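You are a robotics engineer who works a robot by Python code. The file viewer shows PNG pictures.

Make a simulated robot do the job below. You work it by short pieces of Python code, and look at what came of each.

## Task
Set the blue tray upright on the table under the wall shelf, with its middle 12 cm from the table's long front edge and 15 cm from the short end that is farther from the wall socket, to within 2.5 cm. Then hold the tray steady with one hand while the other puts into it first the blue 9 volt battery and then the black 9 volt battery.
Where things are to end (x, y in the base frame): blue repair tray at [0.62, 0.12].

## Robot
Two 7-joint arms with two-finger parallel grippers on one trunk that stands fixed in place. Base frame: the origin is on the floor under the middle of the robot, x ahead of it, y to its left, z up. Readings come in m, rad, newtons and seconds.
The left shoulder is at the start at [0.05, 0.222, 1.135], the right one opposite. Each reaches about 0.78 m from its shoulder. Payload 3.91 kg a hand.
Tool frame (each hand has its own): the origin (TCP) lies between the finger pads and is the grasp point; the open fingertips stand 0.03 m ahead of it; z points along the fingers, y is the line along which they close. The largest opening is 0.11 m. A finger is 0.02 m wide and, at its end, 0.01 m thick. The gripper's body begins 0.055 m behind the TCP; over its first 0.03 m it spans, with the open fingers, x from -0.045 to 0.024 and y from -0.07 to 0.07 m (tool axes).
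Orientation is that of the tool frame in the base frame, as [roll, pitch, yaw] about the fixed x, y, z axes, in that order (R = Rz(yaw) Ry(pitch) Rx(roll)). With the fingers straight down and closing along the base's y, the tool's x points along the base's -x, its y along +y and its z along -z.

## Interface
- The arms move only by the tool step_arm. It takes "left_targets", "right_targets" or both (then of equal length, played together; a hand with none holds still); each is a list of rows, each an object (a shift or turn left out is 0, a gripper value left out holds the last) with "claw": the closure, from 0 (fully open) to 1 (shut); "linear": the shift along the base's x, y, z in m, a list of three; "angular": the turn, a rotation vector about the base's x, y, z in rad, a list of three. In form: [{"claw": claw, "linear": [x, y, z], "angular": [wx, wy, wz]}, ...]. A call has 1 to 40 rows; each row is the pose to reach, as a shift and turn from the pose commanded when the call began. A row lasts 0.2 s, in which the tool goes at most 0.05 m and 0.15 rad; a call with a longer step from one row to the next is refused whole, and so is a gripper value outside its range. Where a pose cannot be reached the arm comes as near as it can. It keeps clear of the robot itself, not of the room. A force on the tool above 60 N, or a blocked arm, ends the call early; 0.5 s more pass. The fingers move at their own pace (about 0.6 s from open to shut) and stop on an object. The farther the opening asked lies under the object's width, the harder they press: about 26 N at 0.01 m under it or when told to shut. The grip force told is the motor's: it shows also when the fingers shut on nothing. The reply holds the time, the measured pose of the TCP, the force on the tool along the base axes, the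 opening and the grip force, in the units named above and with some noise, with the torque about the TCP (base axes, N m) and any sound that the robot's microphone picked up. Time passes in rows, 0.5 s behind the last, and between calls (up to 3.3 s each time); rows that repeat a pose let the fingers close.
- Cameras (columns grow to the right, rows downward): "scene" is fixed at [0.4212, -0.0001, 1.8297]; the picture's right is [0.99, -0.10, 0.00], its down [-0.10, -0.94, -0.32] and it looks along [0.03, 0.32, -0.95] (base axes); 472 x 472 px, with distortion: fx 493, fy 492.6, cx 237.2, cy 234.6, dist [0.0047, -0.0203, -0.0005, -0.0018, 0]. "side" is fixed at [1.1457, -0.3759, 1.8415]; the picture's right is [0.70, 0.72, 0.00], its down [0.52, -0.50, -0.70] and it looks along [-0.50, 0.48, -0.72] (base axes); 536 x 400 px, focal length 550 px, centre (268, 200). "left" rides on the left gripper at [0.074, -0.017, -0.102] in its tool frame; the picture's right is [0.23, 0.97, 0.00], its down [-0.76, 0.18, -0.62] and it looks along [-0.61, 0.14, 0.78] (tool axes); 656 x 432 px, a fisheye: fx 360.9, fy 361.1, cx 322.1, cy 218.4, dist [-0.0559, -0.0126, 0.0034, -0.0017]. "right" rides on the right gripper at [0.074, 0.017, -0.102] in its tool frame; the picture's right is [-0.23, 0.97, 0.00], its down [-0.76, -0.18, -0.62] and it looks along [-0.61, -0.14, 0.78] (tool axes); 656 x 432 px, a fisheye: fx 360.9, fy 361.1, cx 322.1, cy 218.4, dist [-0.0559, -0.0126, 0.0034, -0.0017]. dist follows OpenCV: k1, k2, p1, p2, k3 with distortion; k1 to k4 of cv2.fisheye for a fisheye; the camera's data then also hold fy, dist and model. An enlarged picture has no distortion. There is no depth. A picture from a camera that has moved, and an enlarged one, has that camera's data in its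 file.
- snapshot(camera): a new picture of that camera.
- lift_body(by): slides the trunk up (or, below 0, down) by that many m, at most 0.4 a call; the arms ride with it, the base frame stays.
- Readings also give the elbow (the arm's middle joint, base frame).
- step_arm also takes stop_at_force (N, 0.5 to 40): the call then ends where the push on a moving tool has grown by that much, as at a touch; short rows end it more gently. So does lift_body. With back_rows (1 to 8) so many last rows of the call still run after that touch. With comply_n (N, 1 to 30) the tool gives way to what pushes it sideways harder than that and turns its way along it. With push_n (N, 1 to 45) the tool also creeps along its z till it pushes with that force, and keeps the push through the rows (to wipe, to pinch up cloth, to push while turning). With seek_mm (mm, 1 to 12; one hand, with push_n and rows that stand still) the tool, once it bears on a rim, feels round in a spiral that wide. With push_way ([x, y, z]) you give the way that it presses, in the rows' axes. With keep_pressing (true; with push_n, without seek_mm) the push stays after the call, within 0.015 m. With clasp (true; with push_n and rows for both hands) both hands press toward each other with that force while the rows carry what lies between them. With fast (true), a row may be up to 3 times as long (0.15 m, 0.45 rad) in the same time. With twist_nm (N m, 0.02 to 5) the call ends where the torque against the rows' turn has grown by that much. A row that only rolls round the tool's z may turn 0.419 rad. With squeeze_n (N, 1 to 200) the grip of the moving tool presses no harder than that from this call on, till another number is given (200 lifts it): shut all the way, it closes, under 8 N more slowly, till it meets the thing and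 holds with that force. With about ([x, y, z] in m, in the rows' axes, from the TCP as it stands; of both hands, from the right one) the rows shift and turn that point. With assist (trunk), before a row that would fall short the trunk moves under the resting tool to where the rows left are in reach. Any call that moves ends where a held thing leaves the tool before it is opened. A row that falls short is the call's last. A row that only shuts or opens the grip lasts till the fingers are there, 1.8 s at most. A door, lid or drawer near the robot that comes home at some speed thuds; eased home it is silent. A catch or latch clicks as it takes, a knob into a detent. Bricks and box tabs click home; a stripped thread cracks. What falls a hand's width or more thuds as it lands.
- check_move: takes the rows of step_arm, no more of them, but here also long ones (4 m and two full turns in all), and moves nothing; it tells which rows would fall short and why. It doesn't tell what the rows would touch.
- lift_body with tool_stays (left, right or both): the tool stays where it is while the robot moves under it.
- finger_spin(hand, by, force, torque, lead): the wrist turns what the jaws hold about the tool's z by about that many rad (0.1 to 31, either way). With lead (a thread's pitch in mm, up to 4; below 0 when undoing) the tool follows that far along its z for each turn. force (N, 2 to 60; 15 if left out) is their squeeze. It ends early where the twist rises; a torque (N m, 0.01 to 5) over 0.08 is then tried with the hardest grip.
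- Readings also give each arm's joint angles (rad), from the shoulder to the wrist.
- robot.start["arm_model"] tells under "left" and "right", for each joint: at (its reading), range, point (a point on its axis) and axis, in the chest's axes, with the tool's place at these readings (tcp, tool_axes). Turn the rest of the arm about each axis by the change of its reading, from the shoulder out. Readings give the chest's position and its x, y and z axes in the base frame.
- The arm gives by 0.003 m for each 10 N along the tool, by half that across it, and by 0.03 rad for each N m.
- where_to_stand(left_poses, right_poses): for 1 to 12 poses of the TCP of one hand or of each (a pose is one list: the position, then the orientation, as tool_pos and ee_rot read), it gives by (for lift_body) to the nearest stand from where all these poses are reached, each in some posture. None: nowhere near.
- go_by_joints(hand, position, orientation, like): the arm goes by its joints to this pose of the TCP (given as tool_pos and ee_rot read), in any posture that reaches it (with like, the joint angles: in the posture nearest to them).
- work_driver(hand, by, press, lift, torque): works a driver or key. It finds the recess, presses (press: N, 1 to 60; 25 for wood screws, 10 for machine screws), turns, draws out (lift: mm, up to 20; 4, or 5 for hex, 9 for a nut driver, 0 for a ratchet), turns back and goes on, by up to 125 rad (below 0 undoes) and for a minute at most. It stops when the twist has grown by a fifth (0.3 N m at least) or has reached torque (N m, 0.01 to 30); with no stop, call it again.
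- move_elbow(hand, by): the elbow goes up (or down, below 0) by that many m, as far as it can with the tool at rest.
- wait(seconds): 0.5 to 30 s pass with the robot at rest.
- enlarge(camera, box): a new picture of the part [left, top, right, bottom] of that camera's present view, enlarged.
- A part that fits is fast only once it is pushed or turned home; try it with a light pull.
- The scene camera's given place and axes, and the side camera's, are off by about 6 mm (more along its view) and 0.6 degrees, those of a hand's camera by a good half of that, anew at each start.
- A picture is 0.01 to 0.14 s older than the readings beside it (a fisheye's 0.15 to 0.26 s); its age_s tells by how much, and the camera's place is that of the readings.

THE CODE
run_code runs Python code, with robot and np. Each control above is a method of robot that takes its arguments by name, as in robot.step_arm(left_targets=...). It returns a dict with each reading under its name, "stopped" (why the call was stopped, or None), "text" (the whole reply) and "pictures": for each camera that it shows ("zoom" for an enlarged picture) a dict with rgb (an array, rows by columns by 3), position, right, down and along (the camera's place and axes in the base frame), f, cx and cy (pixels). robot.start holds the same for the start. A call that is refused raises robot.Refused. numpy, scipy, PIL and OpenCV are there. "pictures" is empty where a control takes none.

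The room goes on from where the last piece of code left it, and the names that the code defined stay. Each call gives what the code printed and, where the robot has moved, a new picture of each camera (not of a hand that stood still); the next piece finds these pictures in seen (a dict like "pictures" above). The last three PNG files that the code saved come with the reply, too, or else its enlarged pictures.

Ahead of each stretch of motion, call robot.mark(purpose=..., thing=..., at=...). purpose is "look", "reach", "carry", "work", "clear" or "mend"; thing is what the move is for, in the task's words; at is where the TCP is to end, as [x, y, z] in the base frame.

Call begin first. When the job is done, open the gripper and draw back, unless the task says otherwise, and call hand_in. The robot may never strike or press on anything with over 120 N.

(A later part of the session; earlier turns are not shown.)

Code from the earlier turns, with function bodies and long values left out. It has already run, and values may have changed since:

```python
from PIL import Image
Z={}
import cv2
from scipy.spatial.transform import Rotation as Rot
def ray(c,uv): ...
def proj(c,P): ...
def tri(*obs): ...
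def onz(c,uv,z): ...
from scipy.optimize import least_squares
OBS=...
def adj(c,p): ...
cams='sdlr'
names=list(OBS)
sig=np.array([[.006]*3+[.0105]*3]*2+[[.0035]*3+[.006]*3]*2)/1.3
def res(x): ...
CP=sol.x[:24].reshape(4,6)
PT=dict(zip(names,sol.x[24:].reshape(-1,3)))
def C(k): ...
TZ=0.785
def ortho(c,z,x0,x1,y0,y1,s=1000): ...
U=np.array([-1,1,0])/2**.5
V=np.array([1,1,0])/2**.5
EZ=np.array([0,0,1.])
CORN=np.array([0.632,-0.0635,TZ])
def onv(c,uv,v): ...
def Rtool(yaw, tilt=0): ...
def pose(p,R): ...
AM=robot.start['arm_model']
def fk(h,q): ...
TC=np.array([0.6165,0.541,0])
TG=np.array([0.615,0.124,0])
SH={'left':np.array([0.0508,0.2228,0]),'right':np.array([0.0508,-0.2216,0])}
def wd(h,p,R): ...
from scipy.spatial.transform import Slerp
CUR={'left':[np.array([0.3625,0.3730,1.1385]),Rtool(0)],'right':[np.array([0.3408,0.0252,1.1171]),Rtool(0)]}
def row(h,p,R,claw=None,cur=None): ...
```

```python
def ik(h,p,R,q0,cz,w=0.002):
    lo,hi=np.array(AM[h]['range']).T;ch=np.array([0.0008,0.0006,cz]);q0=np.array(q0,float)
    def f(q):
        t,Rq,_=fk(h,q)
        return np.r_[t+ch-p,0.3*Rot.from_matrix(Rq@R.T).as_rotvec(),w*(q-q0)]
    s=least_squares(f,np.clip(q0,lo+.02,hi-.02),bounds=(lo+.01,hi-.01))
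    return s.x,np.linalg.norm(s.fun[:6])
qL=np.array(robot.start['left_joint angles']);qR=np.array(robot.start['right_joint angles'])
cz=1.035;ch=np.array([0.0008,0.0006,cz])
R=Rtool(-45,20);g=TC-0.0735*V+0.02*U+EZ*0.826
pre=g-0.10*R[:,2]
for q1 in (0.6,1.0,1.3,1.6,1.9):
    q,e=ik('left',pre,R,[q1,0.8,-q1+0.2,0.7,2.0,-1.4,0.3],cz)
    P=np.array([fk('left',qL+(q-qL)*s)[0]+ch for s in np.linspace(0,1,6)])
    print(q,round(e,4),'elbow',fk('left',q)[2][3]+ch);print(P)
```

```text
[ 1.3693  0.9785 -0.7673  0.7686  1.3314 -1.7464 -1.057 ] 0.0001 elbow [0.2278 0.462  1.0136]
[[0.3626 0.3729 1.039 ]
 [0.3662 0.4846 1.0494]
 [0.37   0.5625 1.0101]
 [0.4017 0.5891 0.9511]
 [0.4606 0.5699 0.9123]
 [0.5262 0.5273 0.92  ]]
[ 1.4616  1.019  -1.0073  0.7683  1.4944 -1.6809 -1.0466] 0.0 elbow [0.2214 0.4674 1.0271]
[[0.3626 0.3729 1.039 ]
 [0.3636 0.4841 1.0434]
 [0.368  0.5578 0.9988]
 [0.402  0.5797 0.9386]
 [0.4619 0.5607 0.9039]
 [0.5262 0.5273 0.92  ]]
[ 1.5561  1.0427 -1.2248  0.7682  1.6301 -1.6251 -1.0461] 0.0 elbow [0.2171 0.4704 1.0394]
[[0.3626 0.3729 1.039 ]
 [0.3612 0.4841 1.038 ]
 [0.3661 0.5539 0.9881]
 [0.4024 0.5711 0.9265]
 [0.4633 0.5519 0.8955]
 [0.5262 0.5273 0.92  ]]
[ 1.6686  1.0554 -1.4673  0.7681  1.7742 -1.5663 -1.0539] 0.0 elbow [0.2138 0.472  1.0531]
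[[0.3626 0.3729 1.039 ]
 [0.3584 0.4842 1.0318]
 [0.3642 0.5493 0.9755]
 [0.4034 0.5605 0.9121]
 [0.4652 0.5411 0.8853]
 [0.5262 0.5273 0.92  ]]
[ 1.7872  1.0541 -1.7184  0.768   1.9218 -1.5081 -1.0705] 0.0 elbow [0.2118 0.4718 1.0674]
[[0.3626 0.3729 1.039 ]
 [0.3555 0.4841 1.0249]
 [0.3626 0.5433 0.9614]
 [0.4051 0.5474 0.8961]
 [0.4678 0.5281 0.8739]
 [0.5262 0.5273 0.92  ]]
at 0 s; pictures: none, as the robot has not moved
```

```python
RT=Rtool(-45,25);gT=TC-0.0735*V+0.025*U+EZ*0.829;gT2=gT+TG-TC
preT=gT-0.11*RT[:,2]
BL=np.array([0.2605,0.3735,0.826]);BK=np.array([0.5797,0.383,0.826])
seq=[('pre',preT,RT),('g',gT,RT),('up',gT+.085*EZ,RT),('over',gT2+.085*EZ,RT),('set',gT2,RT),('out',gT2-.08*RT[:,2],RT),
('preB',BL+.09*EZ,Rtool(2)),('B',BL,Rtool(2)),('upB',BL+.08*EZ,Rtool(2)),('ov',TG+.025*U-.005*V+.91*EZ,Rtool(-45)),('in',TG+.025*U-.005*V+.83*EZ,Rtool(-45)),('ov',TG+.025*U-.005*V+.91*EZ,Rtool(-45)),
('preK',BK+.08*EZ,Rtool(13.5,10)),('K',BK,Rtool(13.5,10)),('in',TG+.07*U+.83*EZ,Rtool(-45,10))]
qpre,e=ik('left',preT,RT,[1.56,1.04,-1.22,0.77,1.63,-1.62,-1.05],cz);q=qpre
for (n0,p0,R0),(n,p,R) in zip(seq,seq[1:]):
    sl=Slerp([0,1],Rot.from_matrix([R0,R]))
    for s in np.linspace(0,1,6)[1:]: q,e=ik('left',p0+(p-p0)*s,sl(s).as_matrix(),q,cz)
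    print(n,q.round(2),round(e,4),(fk('left',q)[2][3]+ch).round(3))
print(qpre)
RH=Rtool(45,45);gH=TG-0.1085*U-0.03*V+EZ*0.826
p0=CUR['right'][0]-0.1*EZ;sl=Slerp([0,1],Rot.from_matrix([Rtool(0),RH]));q=qR;p=gH-0.11*RH[:,2]
for s in np.linspace(0,1,6)[1:]:
    q,e=ik('right',p0+(p-p0)*s,sl(s).as_matrix(),q,cz);print(q.round(2),round(e,4),(fk('right',q)[2][3]+ch).round(3))
q,e=ik('right',gH,RH,q,cz);print(q.round(2),round(e,4))
```

```text
g [ 1.32  1.02 -1.2   0.78  1.75 -1.38 -1.09] 0.0 [0.218 0.467 1.   ]
up [ 1.52  1.02 -1.2   0.76  1.69 -1.55 -1.03] 0.0 [0.224 0.466 1.033]
over [ 1.51  0.57 -1.32  1.55  1.44 -1.36  0.18] 0.0 [0.312 0.367 1.025]
set [ 1.37  0.58 -1.39  1.55  1.33 -1.2   0.18] 0.0 [0.306 0.37  0.986]
out [ 1.48  0.68 -1.32  1.69  1.43 -1.34  0.21] 0.0 [0.293 0.396 1.018]
preB [ 1.55  1.74 -1.25  2.33  1.78 -1.78  0.65] 0.0 [0.02  0.519 1.042]
B [ 1.39  1.77 -1.49  2.36  1.53 -1.48  0.63] 0.0 [0.012 0.519 1.044]
upB [ 1.53  1.75 -1.28  2.34  1.75 -1.75  0.64] 0.0 [0.017 0.519 1.042]
ov [ 1.63  0.24 -1.43  0.82  1.51 -1.73 -0.21] 0.0 [0.344 0.275 1.056]
in [ 1.5   0.26 -1.47  0.85  1.46 -1.59 -0.2 ] 0.0 [0.343 0.281 1.017]
ov [ 1.63  0.24 -1.43  0.82  1.51 -1.73 -0.21] 0.0 [0.344 0.275 1.056]
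preK [ 1.59  0.82 -1.39  1.08  1.41 -1.59  0.48] 0.0 [0.268 0.427 1.044]
K [ 1.45  0.83 -1.42  1.1   1.39 -1.43  0.5 ] 0.0 [0.264 0.43  1.011]
in [ 1.45  0.57 -1.43  1.29  1.47 -1.44 -0.08] 0.0 [0.31  0.368 1.007]
[ 1.5375  1.1082 -1.1842  0.7897  1.6981 -1.6145 -1.0826]
[ 2.1   0.27 -1.68  1.71 -1.19  1.45 -1.87] 0.0 [ 0.305 -0.281  1.18 ]
[ 2.02  0.34 -1.73  1.7  -1.38  1.3  -2.08] 0.0 [ 0.31  -0.302  1.158]
[ 1.93  0.4  -1.76  1.66 -1.53  1.11 -2.31] 0.0 [ 0.315 -0.321  1.131]
[ 1.82  0.45 -1.77  1.55 -1.62  0.9  -2.58] 0.0 [ 0.32  -0.333  1.1  ]
[ 1.67  0.46 -1.72  1.36 -1.58  0.71 -2.97] 0.0 [ 0.325 -0.335  1.061]
[ 1.55  0.17 -1.84  0.99 -1.57  0.54 -2.99] 0.0208
at 0 s; pictures: none, as the robot has not moved
```

```python
FL=np.diag([-1.,-1,1])
for R,nm in ((RH,'under'),(RH@FL,'top')):
  for q3 in (-0.6,-1.0,-1.4,-1.8,-2.2,-2.5):
    q,e=ik('right',gH,R,[1.5,0.1,q3,0.9,-1.8,0.6,-2.9 if nm=='under' else -0.2],cz,w=0.0005);print(nm,q.round(2),round(e,4),(fk('right',q)[2][3]+ch).round(3))
R=RH@FL
p0=CUR['right'][0]-0.1*EZ;sl=Slerp([0,1],Rot.from_matrix([Rtool(0),R]));q=qR;p=gH-0.11*RH[:,2]
for s in np.linspace(0,1,6)[1:]:
    q,e=ik('right',p0+(p-p0)*s,sl(s).as_matrix(),q,cz);print(q.round(2),round(e,4),(fk('right',q)[2][3]+ch).round(3))
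q,e=ik('right',gH,R,q,cz);print(q.round(2),round(e,4))
for R in (RH,RH@FL):
    print(robot.check_move(right_targets=[row('right',x+0.1*EZ,R) for x in (p,gH)])['text'])
robot.enlarge(camera='side',box=[60,0,320,180]);
```

```text
under [ 1.55  0.17 -1.84  0.99 -1.57  0.54 -2.99] 0.0208 [ 0.347 -0.253  1.024]
under [ 1.55  0.17 -1.84  0.99 -1.57  0.54 -2.99] 0.0208 [ 0.347 -0.253  1.024]
under [ 1.55  0.17 -1.84  0.99 -1.57  0.54 -2.99] 0.0208 [ 0.347 -0.253  1.024]
under [ 1.55  0.17 -1.84  0.99 -1.57  0.54 -2.99] 0.0208 [ 0.347 -0.253  1.024]
under [ 1.55  0.17 -1.84  0.99 -1.57  0.54 -2.99] 0.0208 [ 0.347 -0.253  1.024]
under [ 1.55  0.17 -1.84  0.99 -1.57  0.54 -2.99] 0.0208 [ 0.347 -0.253  1.024]
top [ 1.21  0.07 -1.03  0.84 -2.04  0.91 -0.2 ] 0.0 [ 0.334 -0.225  0.94 ]
top [ 1.29  0.11 -1.23  0.84 -1.88  0.82 -0.15] 0.0 [ 0.339 -0.234  0.959]
top [ 1.37  0.13 -1.43  0.84 -1.71  0.74 -0.13] 0.0 [ 0.343 -0.239  0.978]
top [ 1.44  0.13 -1.61  0.84 -1.54  0.67 -0.12] 0.0 [ 0.346 -0.24   0.997]
top [ 1.51  0.12 -1.77  0.84 -1.38  0.6  -0.13] 0.0 [ 0.348 -0.238  1.013]
top [ 1.55  0.11 -1.87  0.84 -1.27  0.56 -0.15] 0.0 [ 0.349 -0.236  1.023]
[ 2.07  0.31 -1.71  1.64 -1.01  1.39 -1.41] 0.0 [ 0.306 -0.294  1.172]
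[ 2.    0.4  -1.77  1.58 -1.03  1.19 -1.14] 0.0 [ 0.308 -0.321  1.148]
[ 1.94  0.46 -1.85  1.53 -1.06  0.96 -0.83] 0.0 [ 0.309 -0.336  1.13 ]
[ 1.91  0.46 -1.95  1.47 -1.13  0.71 -0.43] 0.0 [ 0.313 -0.337  1.12 ]
[ 1.92  0.37 -2.14  1.36 -1.2   0.46  0.09] 0.0 [ 0.32  -0.314  1.123]
[ 1.6   0.09 -2.    0.84 -1.11  0.5  -0.19] 0.0001
right hand would fall short: row 2 (row 2: joint 7 at its end (1 is at the shoulder); short by 0.083 m and 0.0 rad; another posture of the arm reaches the last pose; with assist the robot looks for a place from which the rows are in reach)
every row is in reach
at 0 s; pictures: scene, side, 052_zoom.png
```

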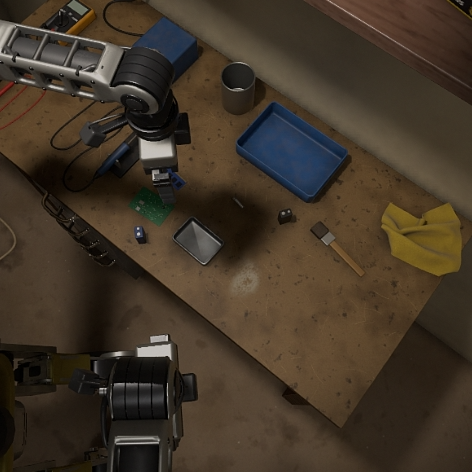

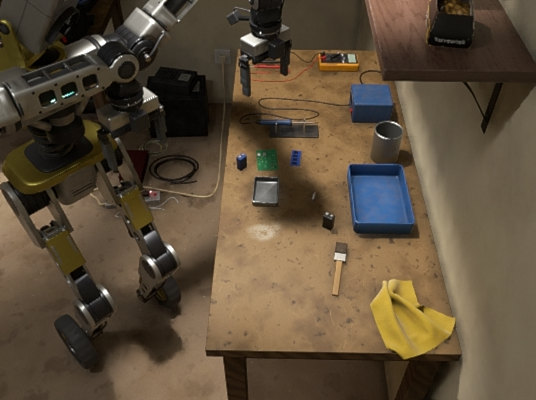

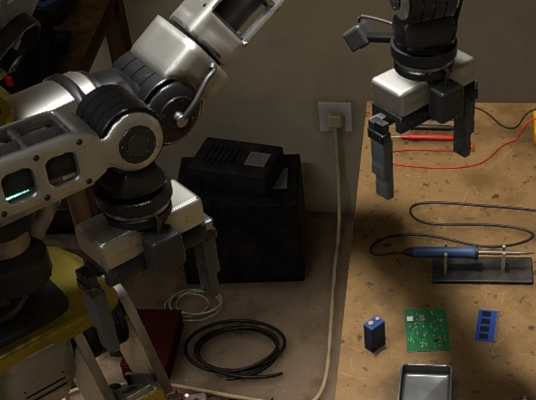

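```python
RH=RH@FL
robot.mark(purpose='reach',thing='blue tray',at=[float(x) for x in gT])
r=robot.lift_body(by=-0.1);print(r['text'])
if not r['stopped']:
    pp=pose(preT,RT)
    r=robot.go_by_joints(hand='left',position=pp[:3],orientation=pp[3:],like=[float(x) for x in qpre]);print(r['text'])
print(pp)
```

```text
clock: 1.8
left_tool_pos: [0.3617, 0.3724, 1.0391]
left_ee_rot: [3.14, 0.002, 3.141]
left_wrist_force: [0.6, -0.4, 0.2]
left_moment: [0.02, -0.01, 0.05]
left_width: 0.1099
left_finger_force: 0.0
left_joint angles: [-0.115, 2.175, 0.347, 1.792, 2.199, -1.613, 0.379]
left_elbow: [0.0882, 0.4639, 1.2066]
right_tool_pos: [0.3393, 0.0251, 1.0181]
right_ee_rot: [3.137, 0.0, 3.14]
right_wrist_force: [0.1, 0.6, 0.8]
right_moment: [-0.02, 0.0, 0.0]
right_width: 0.11
right_finger_force: 0.0
right_joint angles: [2.159, 0.194, -1.627, 1.688, -0.991, 1.567, -1.665]
right_elbow: [0.2969, -0.2601, 1.1981]
trunk travel left (down, up): [-0.277, 0.206]
chest position: [0.0007, 0.0002, 1.0356]
chest axes: [[1.0, 0.0, 0.0], [0.0, 1.0, 0.0], [0.0, 0.0, 1.0]]
clock: 5.3
left_tool_pos: [0.5145, 0.5408, 0.9269]
left_ee_rot: [-3.14, 0.438, 2.358]
left_wrist_force: [-0.8, 0.1, -0.3]
left_moment: [0.01, 0.04, 0.0]
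left_width: 0.1099
left_finger_force: 0.1
left_joint angles: [1.504, 1.093, -1.105, 0.771, 1.649, -1.637, -1.087]
left_elbow: [0.2036, 0.4742, 1.034]
right_tool_pos: [0.3404, 0.0258, 1.0172]
right_ee_rot: [3.139, 0.0, 3.14]
right_wrist_force: [-0.4, -0.5, -0.5]
right_moment: [-0.01, -0.02, -0.02]
right_width: 0.11
right_finger_force: 0.1
right_joint angles: [2.159, 0.194, -1.628, 1.689, -0.991, 1.566, -1.663]
right_elbow: [0.2969, -0.2601, 1.1981]
trunk travel left (down, up): [-0.277, 0.206]
chest position: [0.0008, 0.0002, 1.0356]
chest axes: [[1.0, 0.0, -0.0001], [0.0, 1.0, 0.0], [0.0001, 0.0, 1.0]]
[0.513977995792812, 0.5395773073727657, 0.9286938565740315, 3.141592653589793, 0.43633231299858277, 2.356194490192345]
at 5 s; pictures: scene, right, left, side
```

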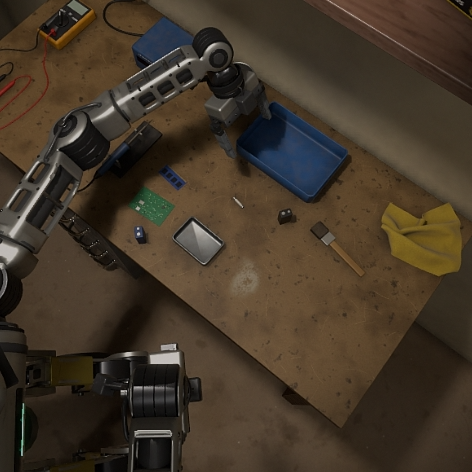

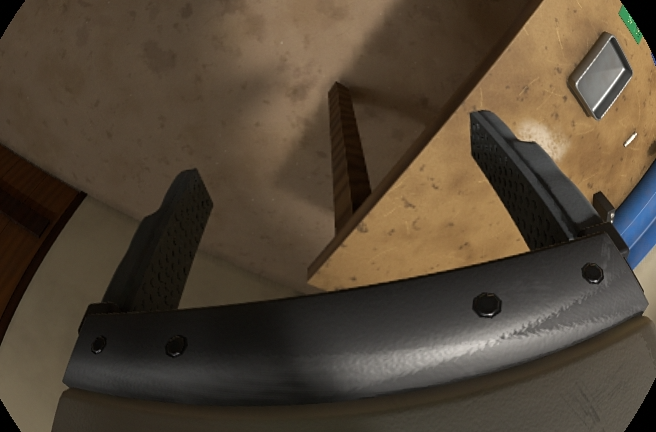

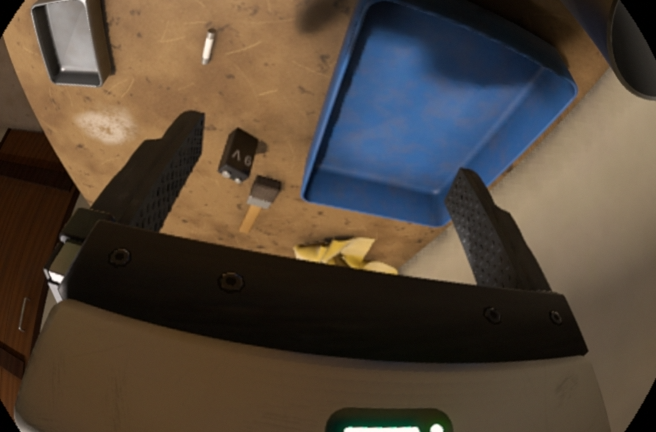

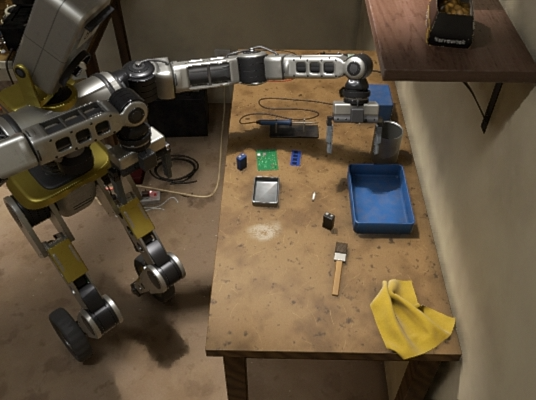

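```python
def handcam(c,h,R):
    # apply the start fit (in tool axes) to a later hand picture
    p=CP[cams.index(h[0])];D=R@Rtool(0).T
    return adj(c,np.r_[D@p[:3],D@p[3:]])
def rect(c,z,a=0.11,b=0.075,u=U,v=V):
    cs=[c*[1,1,0]+z*EZ+i*a*u+j*b*v for i,j in((1,1),(1,-1),(-1,-1),(-1,1),(1,1))]
    return np.concatenate([np.linspace(x,y,25) for x,y in zip(cs,cs[1:])])
def overlay(c,sets,name,s=2):
    im=cv2.resize(c['rgb'],None,fx=s,fy=s,interpolation=cv2.INTER_CUBIC)
    for P,col in sets:
        for u,v in proj(c,P):
            if abs(u)<5000 and abs(v)<5000: cv2.circle(im,(int(round((u+.5)*s-.5)),int(round((v+.5)*s-.5))),2,col,-1)
    Image.fromarray(im).save(name)
L1=seen['left']
c=handcam(L1,'left',RT)
overlay(c,[(rect(TC,0.8295),(255,0,0)),(np.array([PT['blackB'],PT['blackS'],PT['fuse'],gT]),(0,255,0))],'ov.png')
CUR['left']=[preT.copy(),RT];CUR['right'][0]=np.array([0.3405,0.0255,1.0172])
print(robot.check_move(left_targets=[row('left',p,R) for n,p,R in seq[1:]])['text'])
```

```text
every row is in reach
at 5 s; pictures: scene, side, ov.png
```

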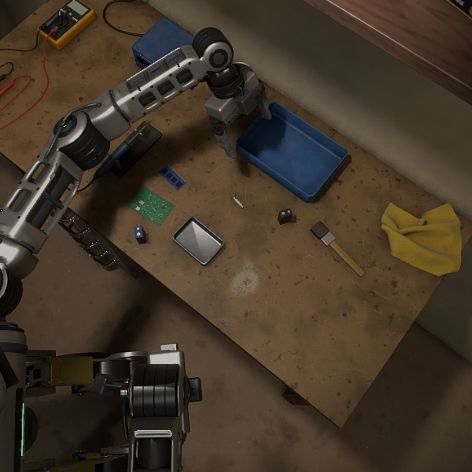

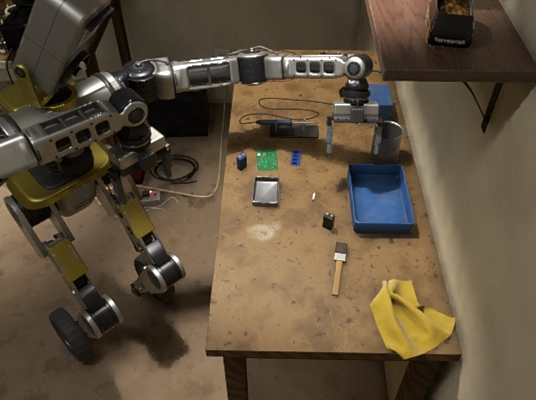

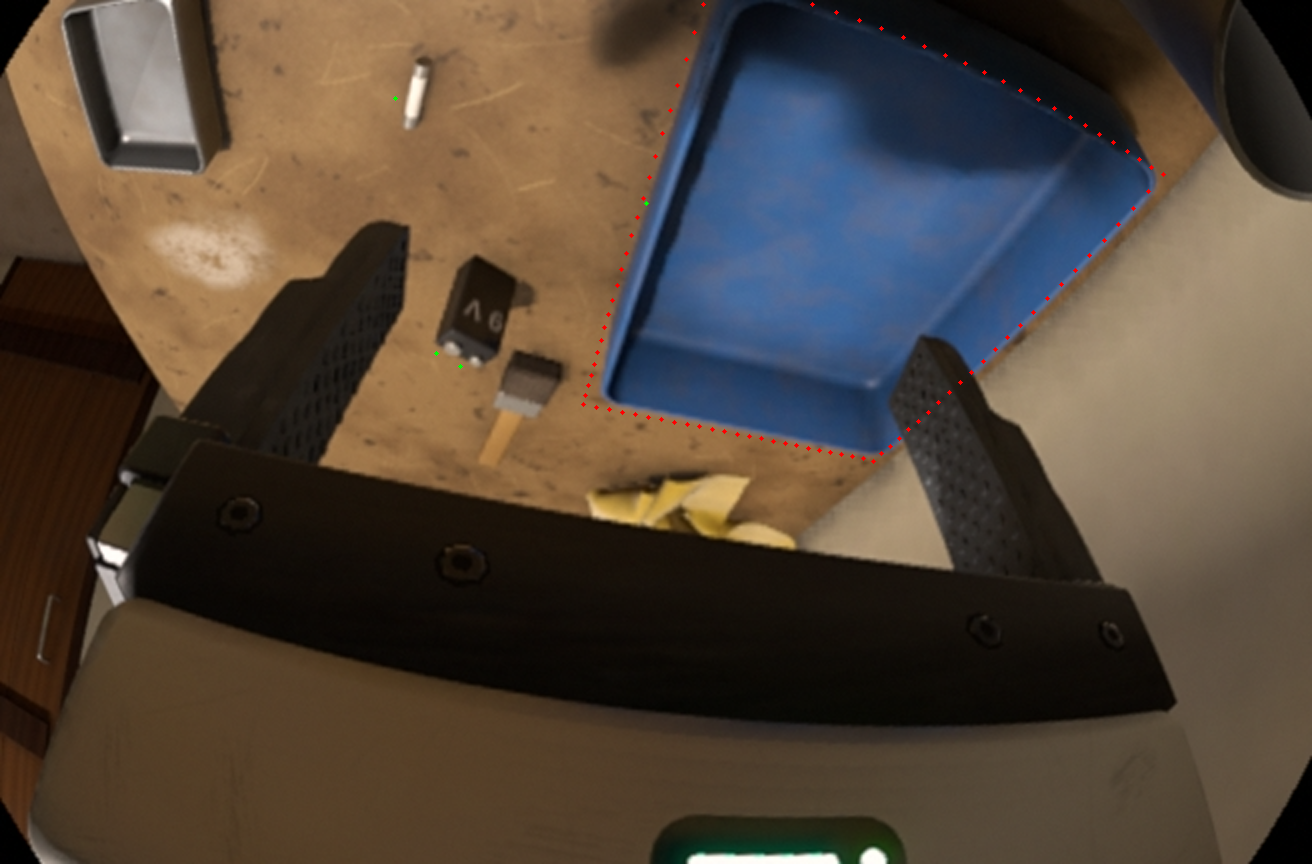

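```python
Z['l_c']=robot.enlarge(camera='left',box=[170,10,370,230])['pictures']['zoom']
Z['l_d']=robot.enlarge(camera='left',box=[20,0,330,200])['pictures']['zoom']
Z['r_b']=robot.enlarge(camera='right',box=[530,0,656,240])['pictures']['zoom']
Z['l_1']=L1
for k in ('l_c','l_d','r_b'):
    print(k,{n:proj(Z[k],PT[n])[0].round(0).tolist() for n in names})
```

```text
l_c {'corner': [-121.0, 660.0], 'brush': [287.0, 661.0], 'blueB': [-2538.0, -1242.0], 'blueS': [-2712.0, -1455.0], 'blackB': [230.0, 522.0], 'blackS': [262.0, 539.0], 'p1': [-5214.0, -5827.0], 'p2': [-3169.0, -4911.0], 'p3': [-715.0, -790.0], 'p4': [-1207.0, -896.0], 't1': [608.0, -22.0], 't4': [427.0, 583.0], 't2': [1333.0, 189.0], 't3': [771.0, 649.0], 'fuse': [140.0, 152.0]}
l_d {'corner': [431.0, 660.0], 'brush': [576.0, 660.0], 'blueB': [-428.0, -16.0], 'blueS': [-490.0, -91.0], 'blackB': [555.0, 611.0], 'blackS': [567.0, 617.0], 'p1': [-1379.0, -1645.0], 'p2': [-652.0, -1319.0], 'p3': [220.0, 145.0], 'p4': [45.0, 107.0], 't1': [690.0, 418.0], 't4': [625.0, 633.0], 't2': [947.0, 493.0], 't3': [748.0, 656.0], 'fuse': [523.0, 480.0]}
r_b {'corner': [16.0, 678.0], 'brush': [198.0, 693.0], 'blueB': [558.0, 218.0], 'blueS': [585.0, 209.0], 'blackB': [352.0, 622.0], 'blackS': [350.0, 629.0], 'p1': [665.0, 126.0], 'p2': [689.0, 200.0], 'p3': [509.0, 359.0], 'p4': [477.0, 313.0], 't1': [599.0, 521.0], 't4': [356.0, 654.0], 't2': [624.0, 586.0], 't3': [401.0, 690.0], 'fuse': [408.0, 528.0]}
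at 5 s; pictures: 059_zoom.png, 060_zoom.png, 061_zoom.png
```

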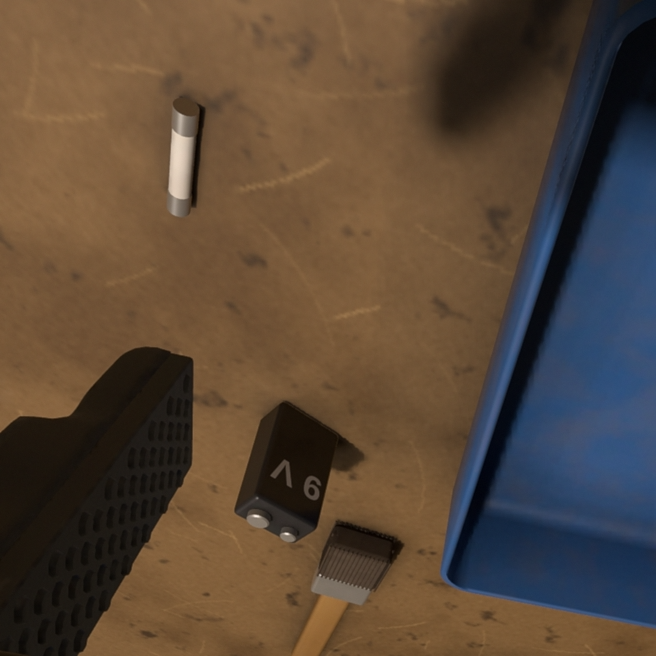

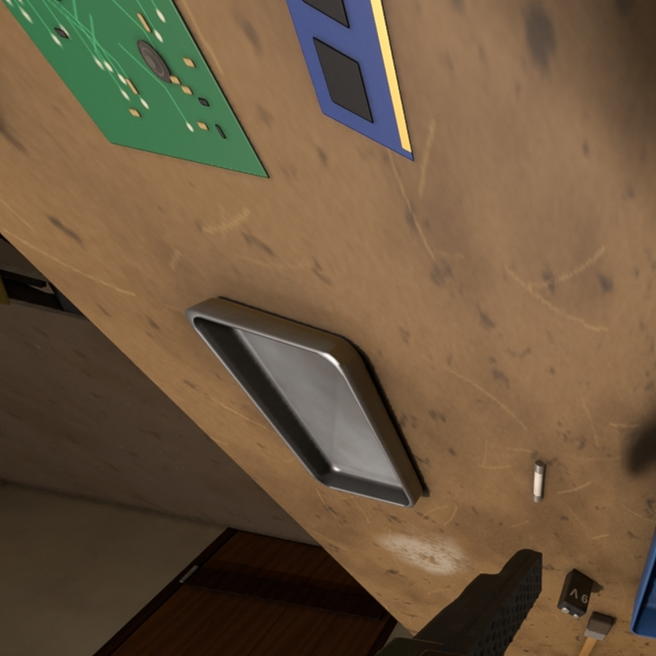

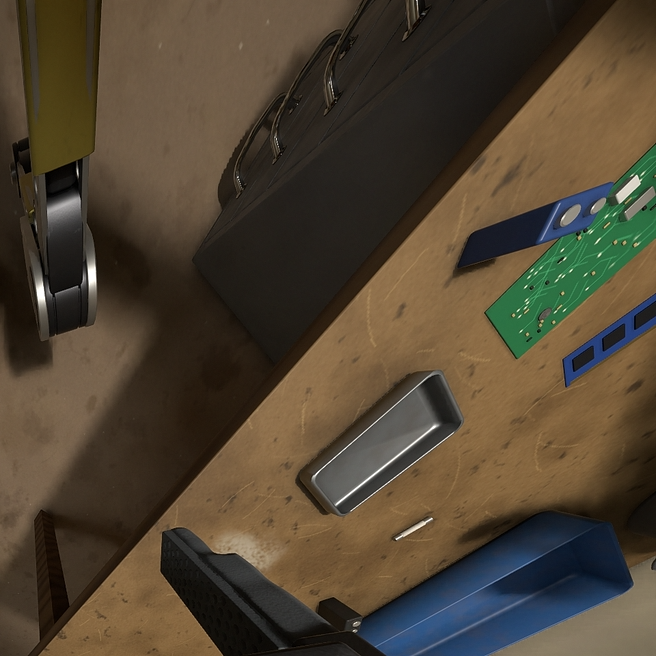

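```python
OBS['fuse']+=[('l_c',(182,160)),('r_b',(413.5,528.5))]
OBS['blackB']+=[('l_c',(258,520))]
OBS['blackS']+=[('l_c',(288,537))]
OBS['p3']+=[('l_d',(269,178)),('r_b',(517,358))]
OBS['p4']+=[('l_d',(111,143)),('r_b',(485,312))]
OBS['blueB']+=[('r_b',(570,215))]
OBS['blueS']+=[('r_b',(598,206))]
OBS['t4']+=[('l_c',(446,583))]
OBS['t2']+=[('l_1',(577,88))]
OBS['t3']+=[('l_1',(440,226))]
def cam(c,h,CP_=None,extra=None):
    p=(CP if CP_ is None else CP_)[cams.index(h)]
    if h in 'lr':
        A=np.array([c['right'],c['down'],c['along']]).T;p=np.r_[A@p[:3],A@p[3:]]
    if extra is not None:p=p+extra
    return adj(c,p)
def C(k): return cam(Z[k],k[0])
GROUP={'l_0':0,'l_a':0,'l_b':0,'r_0':1,'r_a':1,'l_c':2,'l_d':2,'l_1':2,'r_b':3}
def BA():
    global CP,PT
    names=list(OBS);ng=max(GROUP.values())+1
    def res(x):
        cp=x[:24].reshape(4,6);ex=x[24:24+6*ng].reshape(-1,6);P=x[24+6*ng:].reshape(-1,3)
        r=list((cp/sig).ravel())+list((ex/np.array([.0005]*3+[.0015]*3)).ravel());cc={}
        for n,p in zip(names,P):
            for k,uv in OBS[n]:
                if k not in cc: cc[k]=cam(Z[k],k[0],cp,ex[GROUP[k]] if k in GROUP else None)
                s=1.3 if n[0]!='t' else 3
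                if k=='l_d':s=3
                r+=list((proj(cc[k],p)[0]-uv)/s)
        z=dict(zip(names,P[:,2]))
        for n in ['p1','p2','p3','p4']: r.append((z[n]-0.0016-z['corner'])/0.001)
        r.append((z['blueB']-z['blackB'])/0.0005)
        return np.array(r)
    sol=least_squares(res,np.r_[np.zeros(24+6*ng),np.array([PT[n] for n in names]).ravel()],x_scale=0.01)
    CP=sol.x[:24].reshape(4,6);PT=dict(zip(names,sol.x[24+6*ng:].reshape(-1,3)))
    print(sol.cost,CP,sol.x[24:24+6*ng].reshape(-1,6))
    for n in names: print(n,PT[n])
BA()
print(np.mean([PT['t%d'%i] for i in (1,2,3,4)],0))
```

```text
22.09189345191171 [[ 0.0037  0.0008 -0.0015  0.0031 -0.0122 -0.0079]
 [ 0.0053 -0.0034  0.0063  0.0012 -0.0023  0.0041]
 [-0.0031  0.0039 -0.0018  0.0007 -0.0048 -0.0006]
 [-0.0021  0.0008  0.0059 -0.0038 -0.0049  0.0017]] [[ 0.0001  0.0002 -0.0002  0.0007 -0.      0.0001]
 [ 0.0004 -0.0001 -0.0002 -0.0003 -0.0011 -0.001 ]
 [-0.0004 -0.0001  0.0003 -0.0006  0.0006 -0.0008]
 [-0.0003 -0.      0.     -0.      0.0008  0.0006]]
corner [ 0.6381 -0.0676  0.7824]
brush [0.7388 0.2343 0.7912]
blueB [0.2663 0.3652 0.8317]
blueS [0.2659 0.3777 0.8316]
blackB [0.5802 0.3792 0.8318]
blackS [0.5926 0.3821 0.8324]
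p1 [0.2381 0.4534 0.7841]
p2 [0.2761 0.4985 0.7838]
p3 [0.3444 0.4413 0.7837]
p4 [0.3063 0.3957 0.7842]
t1 [0.4976 0.5646 0.8282]
t4 [0.6481 0.4133 0.8289]
t2 [0.5984 0.6653 0.8274]
t3 [0.7495 0.5146 0.8281]
fuse [0.4888 0.4334 0.7874]
[0.6234 0.5395 0.8281]
at 5 s; pictures: none, as the robot has not moved
```

```python
TZ=0.783;RIM=0.828;TC=np.array([0.6234,0.539,0]);TG=np.array([0.618,0.1225,0]);CORN=np.array([0.638,-0.0676,TZ])
gT=TC-0.0735*V+0.027*U+EZ*0.828
def ease(n): 
    s=np.arange(1,n+1)/n;return 0.75*(0.5-0.5*np.cos(np.pi*s))+0.25*s
def line(a,b,n,c0=None,c1=None):
    sl=Slerp([0,1],Rot.from_matrix([a[1],b[1]]))
    return [(a[0]+(b[0]-a[0])*s,sl(min(s,1)).as_matrix(),None if c1 is None else c0+(c1-c0)*min(1,1.4*(i+1)/n)) for i,s in enumerate(ease(n))]
def brief(r,hs=('left','right')):
    print('t',r['clock'],'stopped',r['stopped'])
    for h in hs: print(h,r[h+'_tool_pos'],r[h+'_ee_rot'],'F',r[h+'_wrist_force'],'M',r[h+'_moment'],'w',r[h+'_width'],r[h+'_finger_force'],'q',r[h+'_joint angles'])
    for k in r:
        if k not in robot.start: print(k,r[k])
def go(left=None,right=None,check=True,**kw):
    a={h+'_targets':[row(h,*x) for x in v] for h,v in (('left',left),('right',right)) if v}
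    if check:
        t=robot.check_move(**a)['text']
        if 'every row is in reach' not in t: raise Exception(t)
    r=robot.step_arm(**a,**kw)
    for h,v in (('left',left),('right',right)):
        if v:
            CUR[h]=[np.array(v[-1][0]),v[-1][1]] if not r['stopped'] else [np.array(r[h+'_tool_pos']),Rot.from_euler('xyz',r[h+'_ee_rot']).as_matrix()]
    brief(r);return r
robot.mark(purpose='reach',thing='blue tray',at=gT.tolist())
rows=line(CUR['left'],(gT,RT),7,0,0.65)+[(gT,RT,0.8),(gT,RT,1.0)]
r=go(left=rows);print(gT)
```

```text
t 8.0 stopped None
left [0.5521, 0.5053, 0.8286] [-3.14, 0.438, 2.357] F [0.0, 0.1, 0.5] M [-0.01, -0.01, 0.03] w 0.0027 25.9 q [1.285, 0.986, -1.084, 0.737, 1.67, -1.414, -1.1]
right [0.3404, 0.0258, 1.0173] [3.139, 0.0, 3.14] F [0.4, -1.1, 1.2] M [-0.03, 0.0, 0.0] w 0.11 0.0 q [2.159, 0.194, -1.627, 1.689, -0.991, 1.566, -1.663]
left_mean force [-0.25, -0.25, 0.06]
right_mean force [-0.29, 0.24, 0.17]
left joints allow a turn about the tool's z of [1.92, -4.014]
[0.5523 0.5061 0.828 ]
at 8 s; pictures: scene, left, side
```

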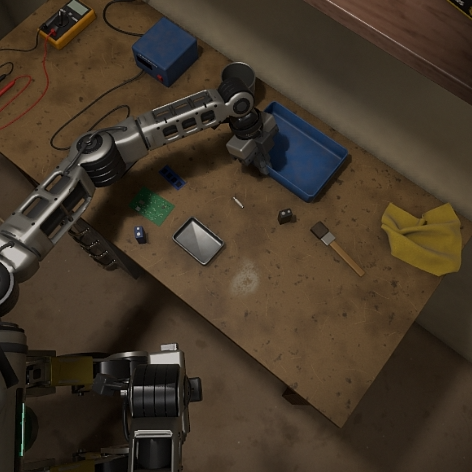

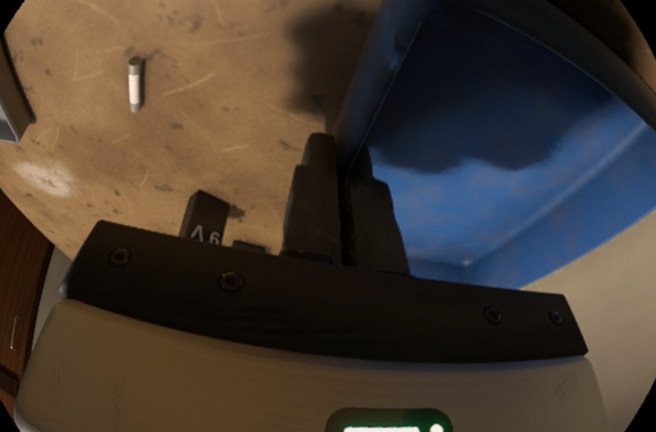

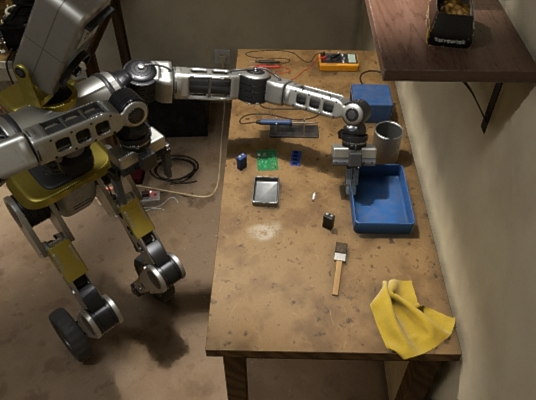

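```python
Z['s_g']=robot.enlarge(camera='scene',box=[220,85,370,235])['pictures']['zoom']
overlay(C('s_g'),[(rect(TC,RIM),(255,0,0))],'a.png')
robot.mark(purpose='carry',thing='blue tray',at=(gT+TG-TC).tolist())
up=gT+np.array([0,-0.012,0.09])
r=go(left=line(CUR['left'],(up,RT),5))
Z['d_u']=robot.enlarge(camera='side',box=[300,110,450,240])['pictures']['zoom']
overlay(C('d_u'),[(rect(TC+up-gT,RIM+0.09),(255,0,0))],'b.png')
```

```text
t 9.5 stopped None
left [0.5534, 0.4941, 0.9198] [-3.136, 0.435, 2.358] F [0.6, 0.2, -1.5] M [-0.04, 0.03, -0.02] w 0.0027 25.6 q [1.497, 0.986, -1.124, 0.773, 1.634, -1.58, -0.995]
right [0.3404, 0.0259, 1.0174] [3.139, 0.0, 3.14] F [-0.9, -0.2, 0.8] M [0.0, 0.02, 0.05] w 0.11 0.0 q [2.157, 0.194, -1.628, 1.689, -0.993, 1.564, -1.663]
left joints allow a turn about the tool's z of [1.92, -4.014]
at 9 s; pictures: scene, left, side, a.png, b.png
```

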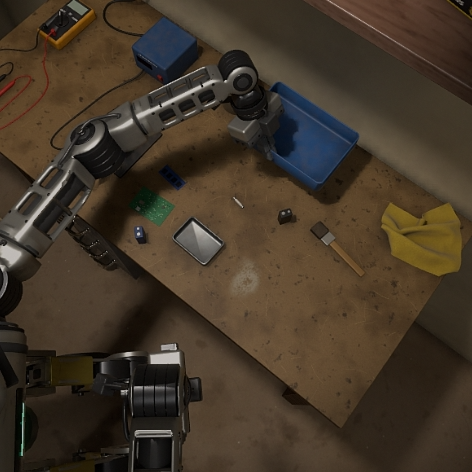

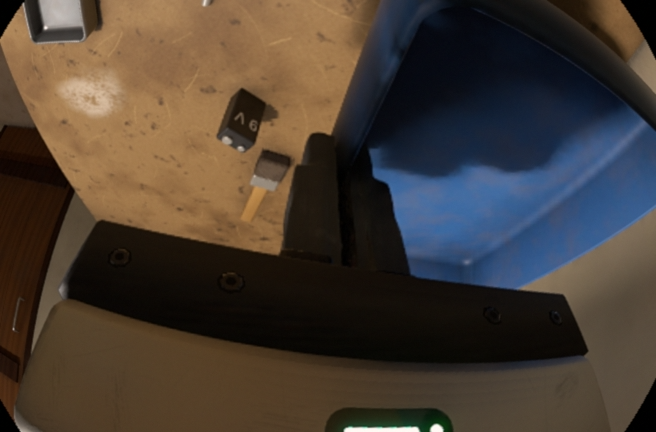

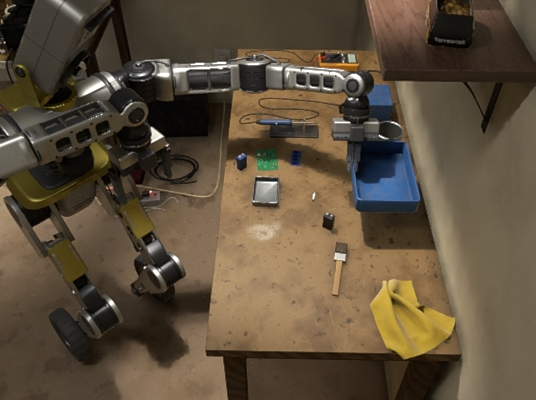

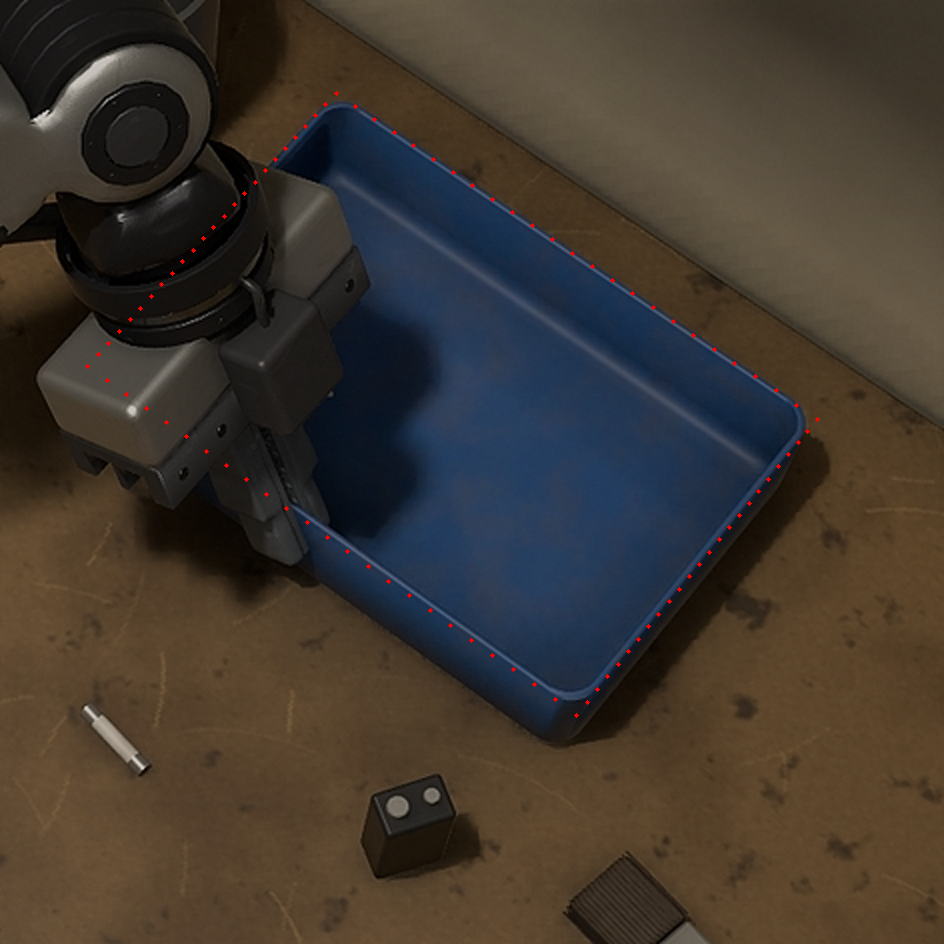

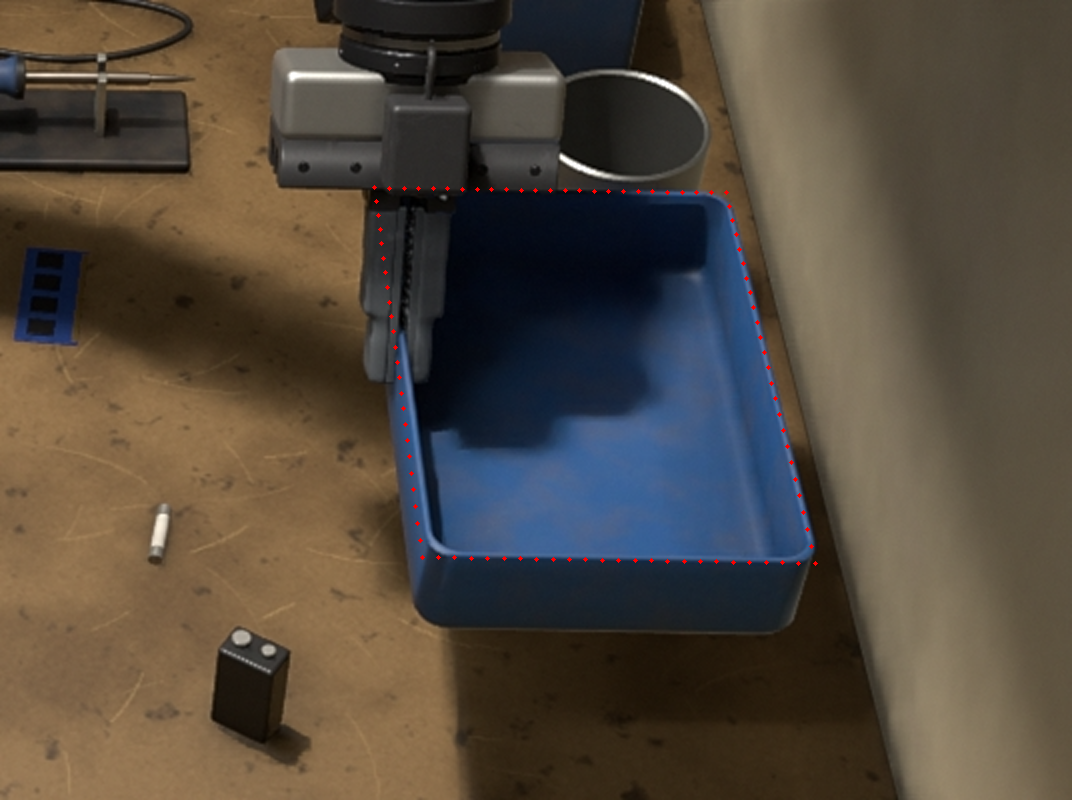

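```python
from scipy.interpolate import BSpline
def curve(pts,R0,R1,n,c0=None,c1=None,rs=(0,1),cs=(0,0.7)):
    pts=np.array(pts);k=2;m=len(pts)
    t=np.r_[[0]*k,np.linspace(0,1,m-k+1),[1]*k];P=BSpline(t,pts,k)(np.linspace(0,1,400))
    d=np.r_[0,np.cumsum(np.linalg.norm(np.diff(P,axis=0),axis=1))];d/=d[-1]
    sl=Slerp([0,1],Rot.from_matrix([R0,R1]));out=[]
    for i,s in enumerate(ease(n)):
        tt=(i+1)/n;a=np.clip((tt-rs[0])/(rs[1]-rs[0]),0,1);a=0.5*(0.5-0.5*np.cos(np.pi*a))+0.5*a
        b=np.clip((tt-cs[0])/(cs[1]-cs[0]),0,1)
        out.append((np.array([np.interp(s,d,P[:,j]) for j in range(3)]),sl(min(a,1)).as_matrix(),None if c1 is None else c0+(c1-c0)*b))
    return out
gT2=gT+TG-TC
gH=TG-0.108*U-0.03*V+EZ*0.825;preH=gH-0.14*RH[:,2]
ov=gT2+0.09*EZ
Lr=curve([up,ov+[0,0.2,0],ov,gT2+0.005*EZ],RT,RT,24)
Rr=line(CUR['right'],(preH,RH),24,0,0.62)
print(np.array([x[0] for x in Lr])[12:])
r=go(left=Lr,right=Rr)
if not r['stopped']:
    r=go(left=[(gT2+0.002*EZ,RT,None),(gT2-0.001*EZ,RT,None)],stop_at_force=4)
```

```text
[[0.5472 0.2397 0.918 ]
 [0.547  0.2131 0.918 ]
 [0.5469 0.1872 0.918 ]
 [0.5469 0.1626 0.9162]
 [0.5469 0.1399 0.9108]
 [0.5469 0.1207 0.9013]
 [0.5469 0.1063 0.8883]
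 [0.5469 0.0974 0.8738]
 [0.5469 0.0926 0.86  ]
 [0.5469 0.0905 0.8483]
 [0.5469 0.0898 0.8392]
 [0.5469 0.0896 0.833 ]]
t 13.5 stopped stopped in row 18 (left hand): the held thing left the tool; the commanded pose is now the measured one
left [0.5489, 0.1317, 0.9062] [-3.139, 0.434, 2.357] F [0.1, 0.6, -0.1] M [0.02, 0.0, 0.02] w 0.0 19.3 q [1.438, 0.656, -1.236, 1.557, 1.424, -1.388, 0.086]
right [0.5533, -0.0313, 0.9435] [2.938, -0.668, 1.354] F [-0.1, -0.7, -0.4] M [0.02, -0.01, -0.03] w 0.0429 0.2 q [1.934, 0.513, -1.925, 1.517, -1.138, 0.742, -0.414]
left joints allow a turn about the tool's z of [2.967, -2.967]
right joints allow a turn about the tool's z of [4.014, -2.618]
stopped in row 18 (left hand) the held thing left the tool; the commanded pose is now the measured one
at 14 s; pictures: scene, right, left, side
```

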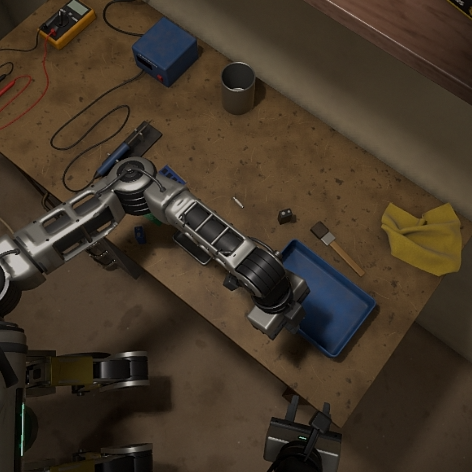

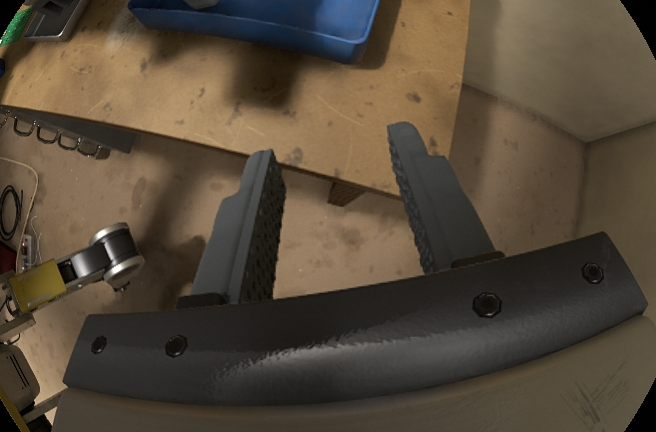

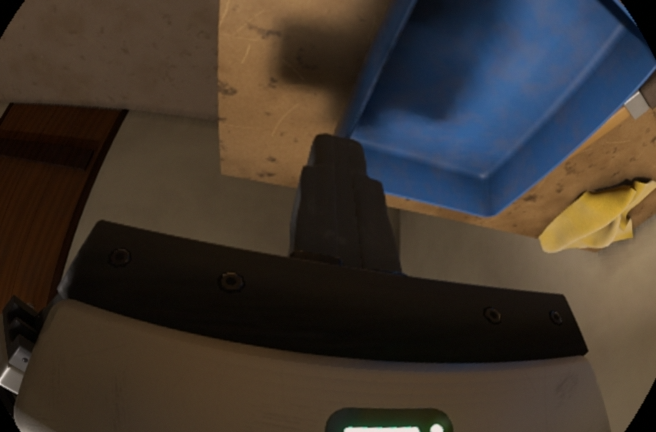

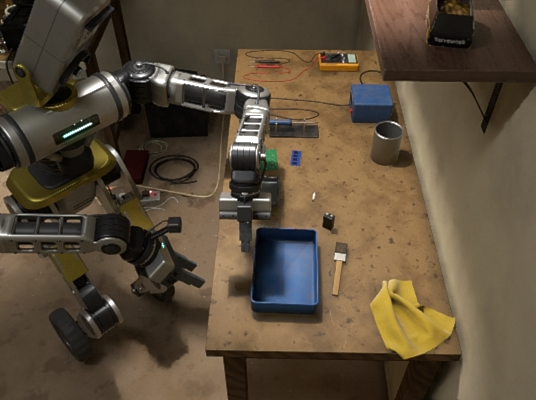

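```python
print(r['text'])
Z['s_f']=robot.enlarge(camera='scene',box=[230,195,410,375])['pictures']['zoom']
Z['d_f']=robot.enlarge(camera='side',box=[215,200,375,325])['pictures']['zoom']
Z['l_f']=seen['left'];Z['r_f']=seen['right']
a=ortho(C('s_f'),RIM,0.46,0.78,0.02,0.34,2500);Image.fromarray(a).save('o1.png')
a=ortho(C('d_f'),RIM,0.46,0.78,0.02,0.34,2500);Image.fromarray(a).save('o2.png')
overlay(C('d_f'),[(rect(TG,RIM),(255,0,0)),(np.array([PT['blackB'],PT['blackS'],PT['fuse'],PT['brush']]),(0,255,0))],'ov.png')
```

```text
clock: 13.5
left_tool_pos: [0.5489, 0.1317, 0.9062]
left_ee_rot: [-3.139, 0.434, 2.357]
left_wrist_force: [0.1, 0.6, -0.1]
left_moment: [0.02, 0.0, 0.02]
left_width: 0.0
left_finger_force: 19.3
left_joint angles: [1.438, 0.656, -1.236, 1.557, 1.424, -1.388, 0.086]
left_elbow: [0.2989, 0.385, 1.0065]
right_tool_pos: [0.5533, -0.0313, 0.9435]
right_ee_rot: [2.938, -0.668, 1.354]
right_wrist_force: [-0.1, -0.7, -0.4]
right_moment: [0.02, -0.01, -0.03]
right_width: 0.0429
right_finger_force: 0.2
right_joint angles: [1.934, 0.513, -1.925, 1.517, -1.138, 0.742, -0.414]
right_elbow: [0.3019, -0.3521, 1.1226]
left joints allow a turn about the tool's z of: [2.967, -2.967]
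right joints allow a turn about the tool's z of: [4.014, -2.618]
trunk travel left (down, up): [-0.278, 0.205]
chest position: [0.0006, 0.0004, 1.0354]
chest axes: [[1.0, 0.0, 0.0001], [0.0, 1.0, 0.0001], [-0.0001, -0.0001, 1.0]]
stopped in row 18 (left hand): the held thing left the tool; the commanded pose is now the measured one
at 14 s; pictures: o1.png, o2.png, ov.png
```

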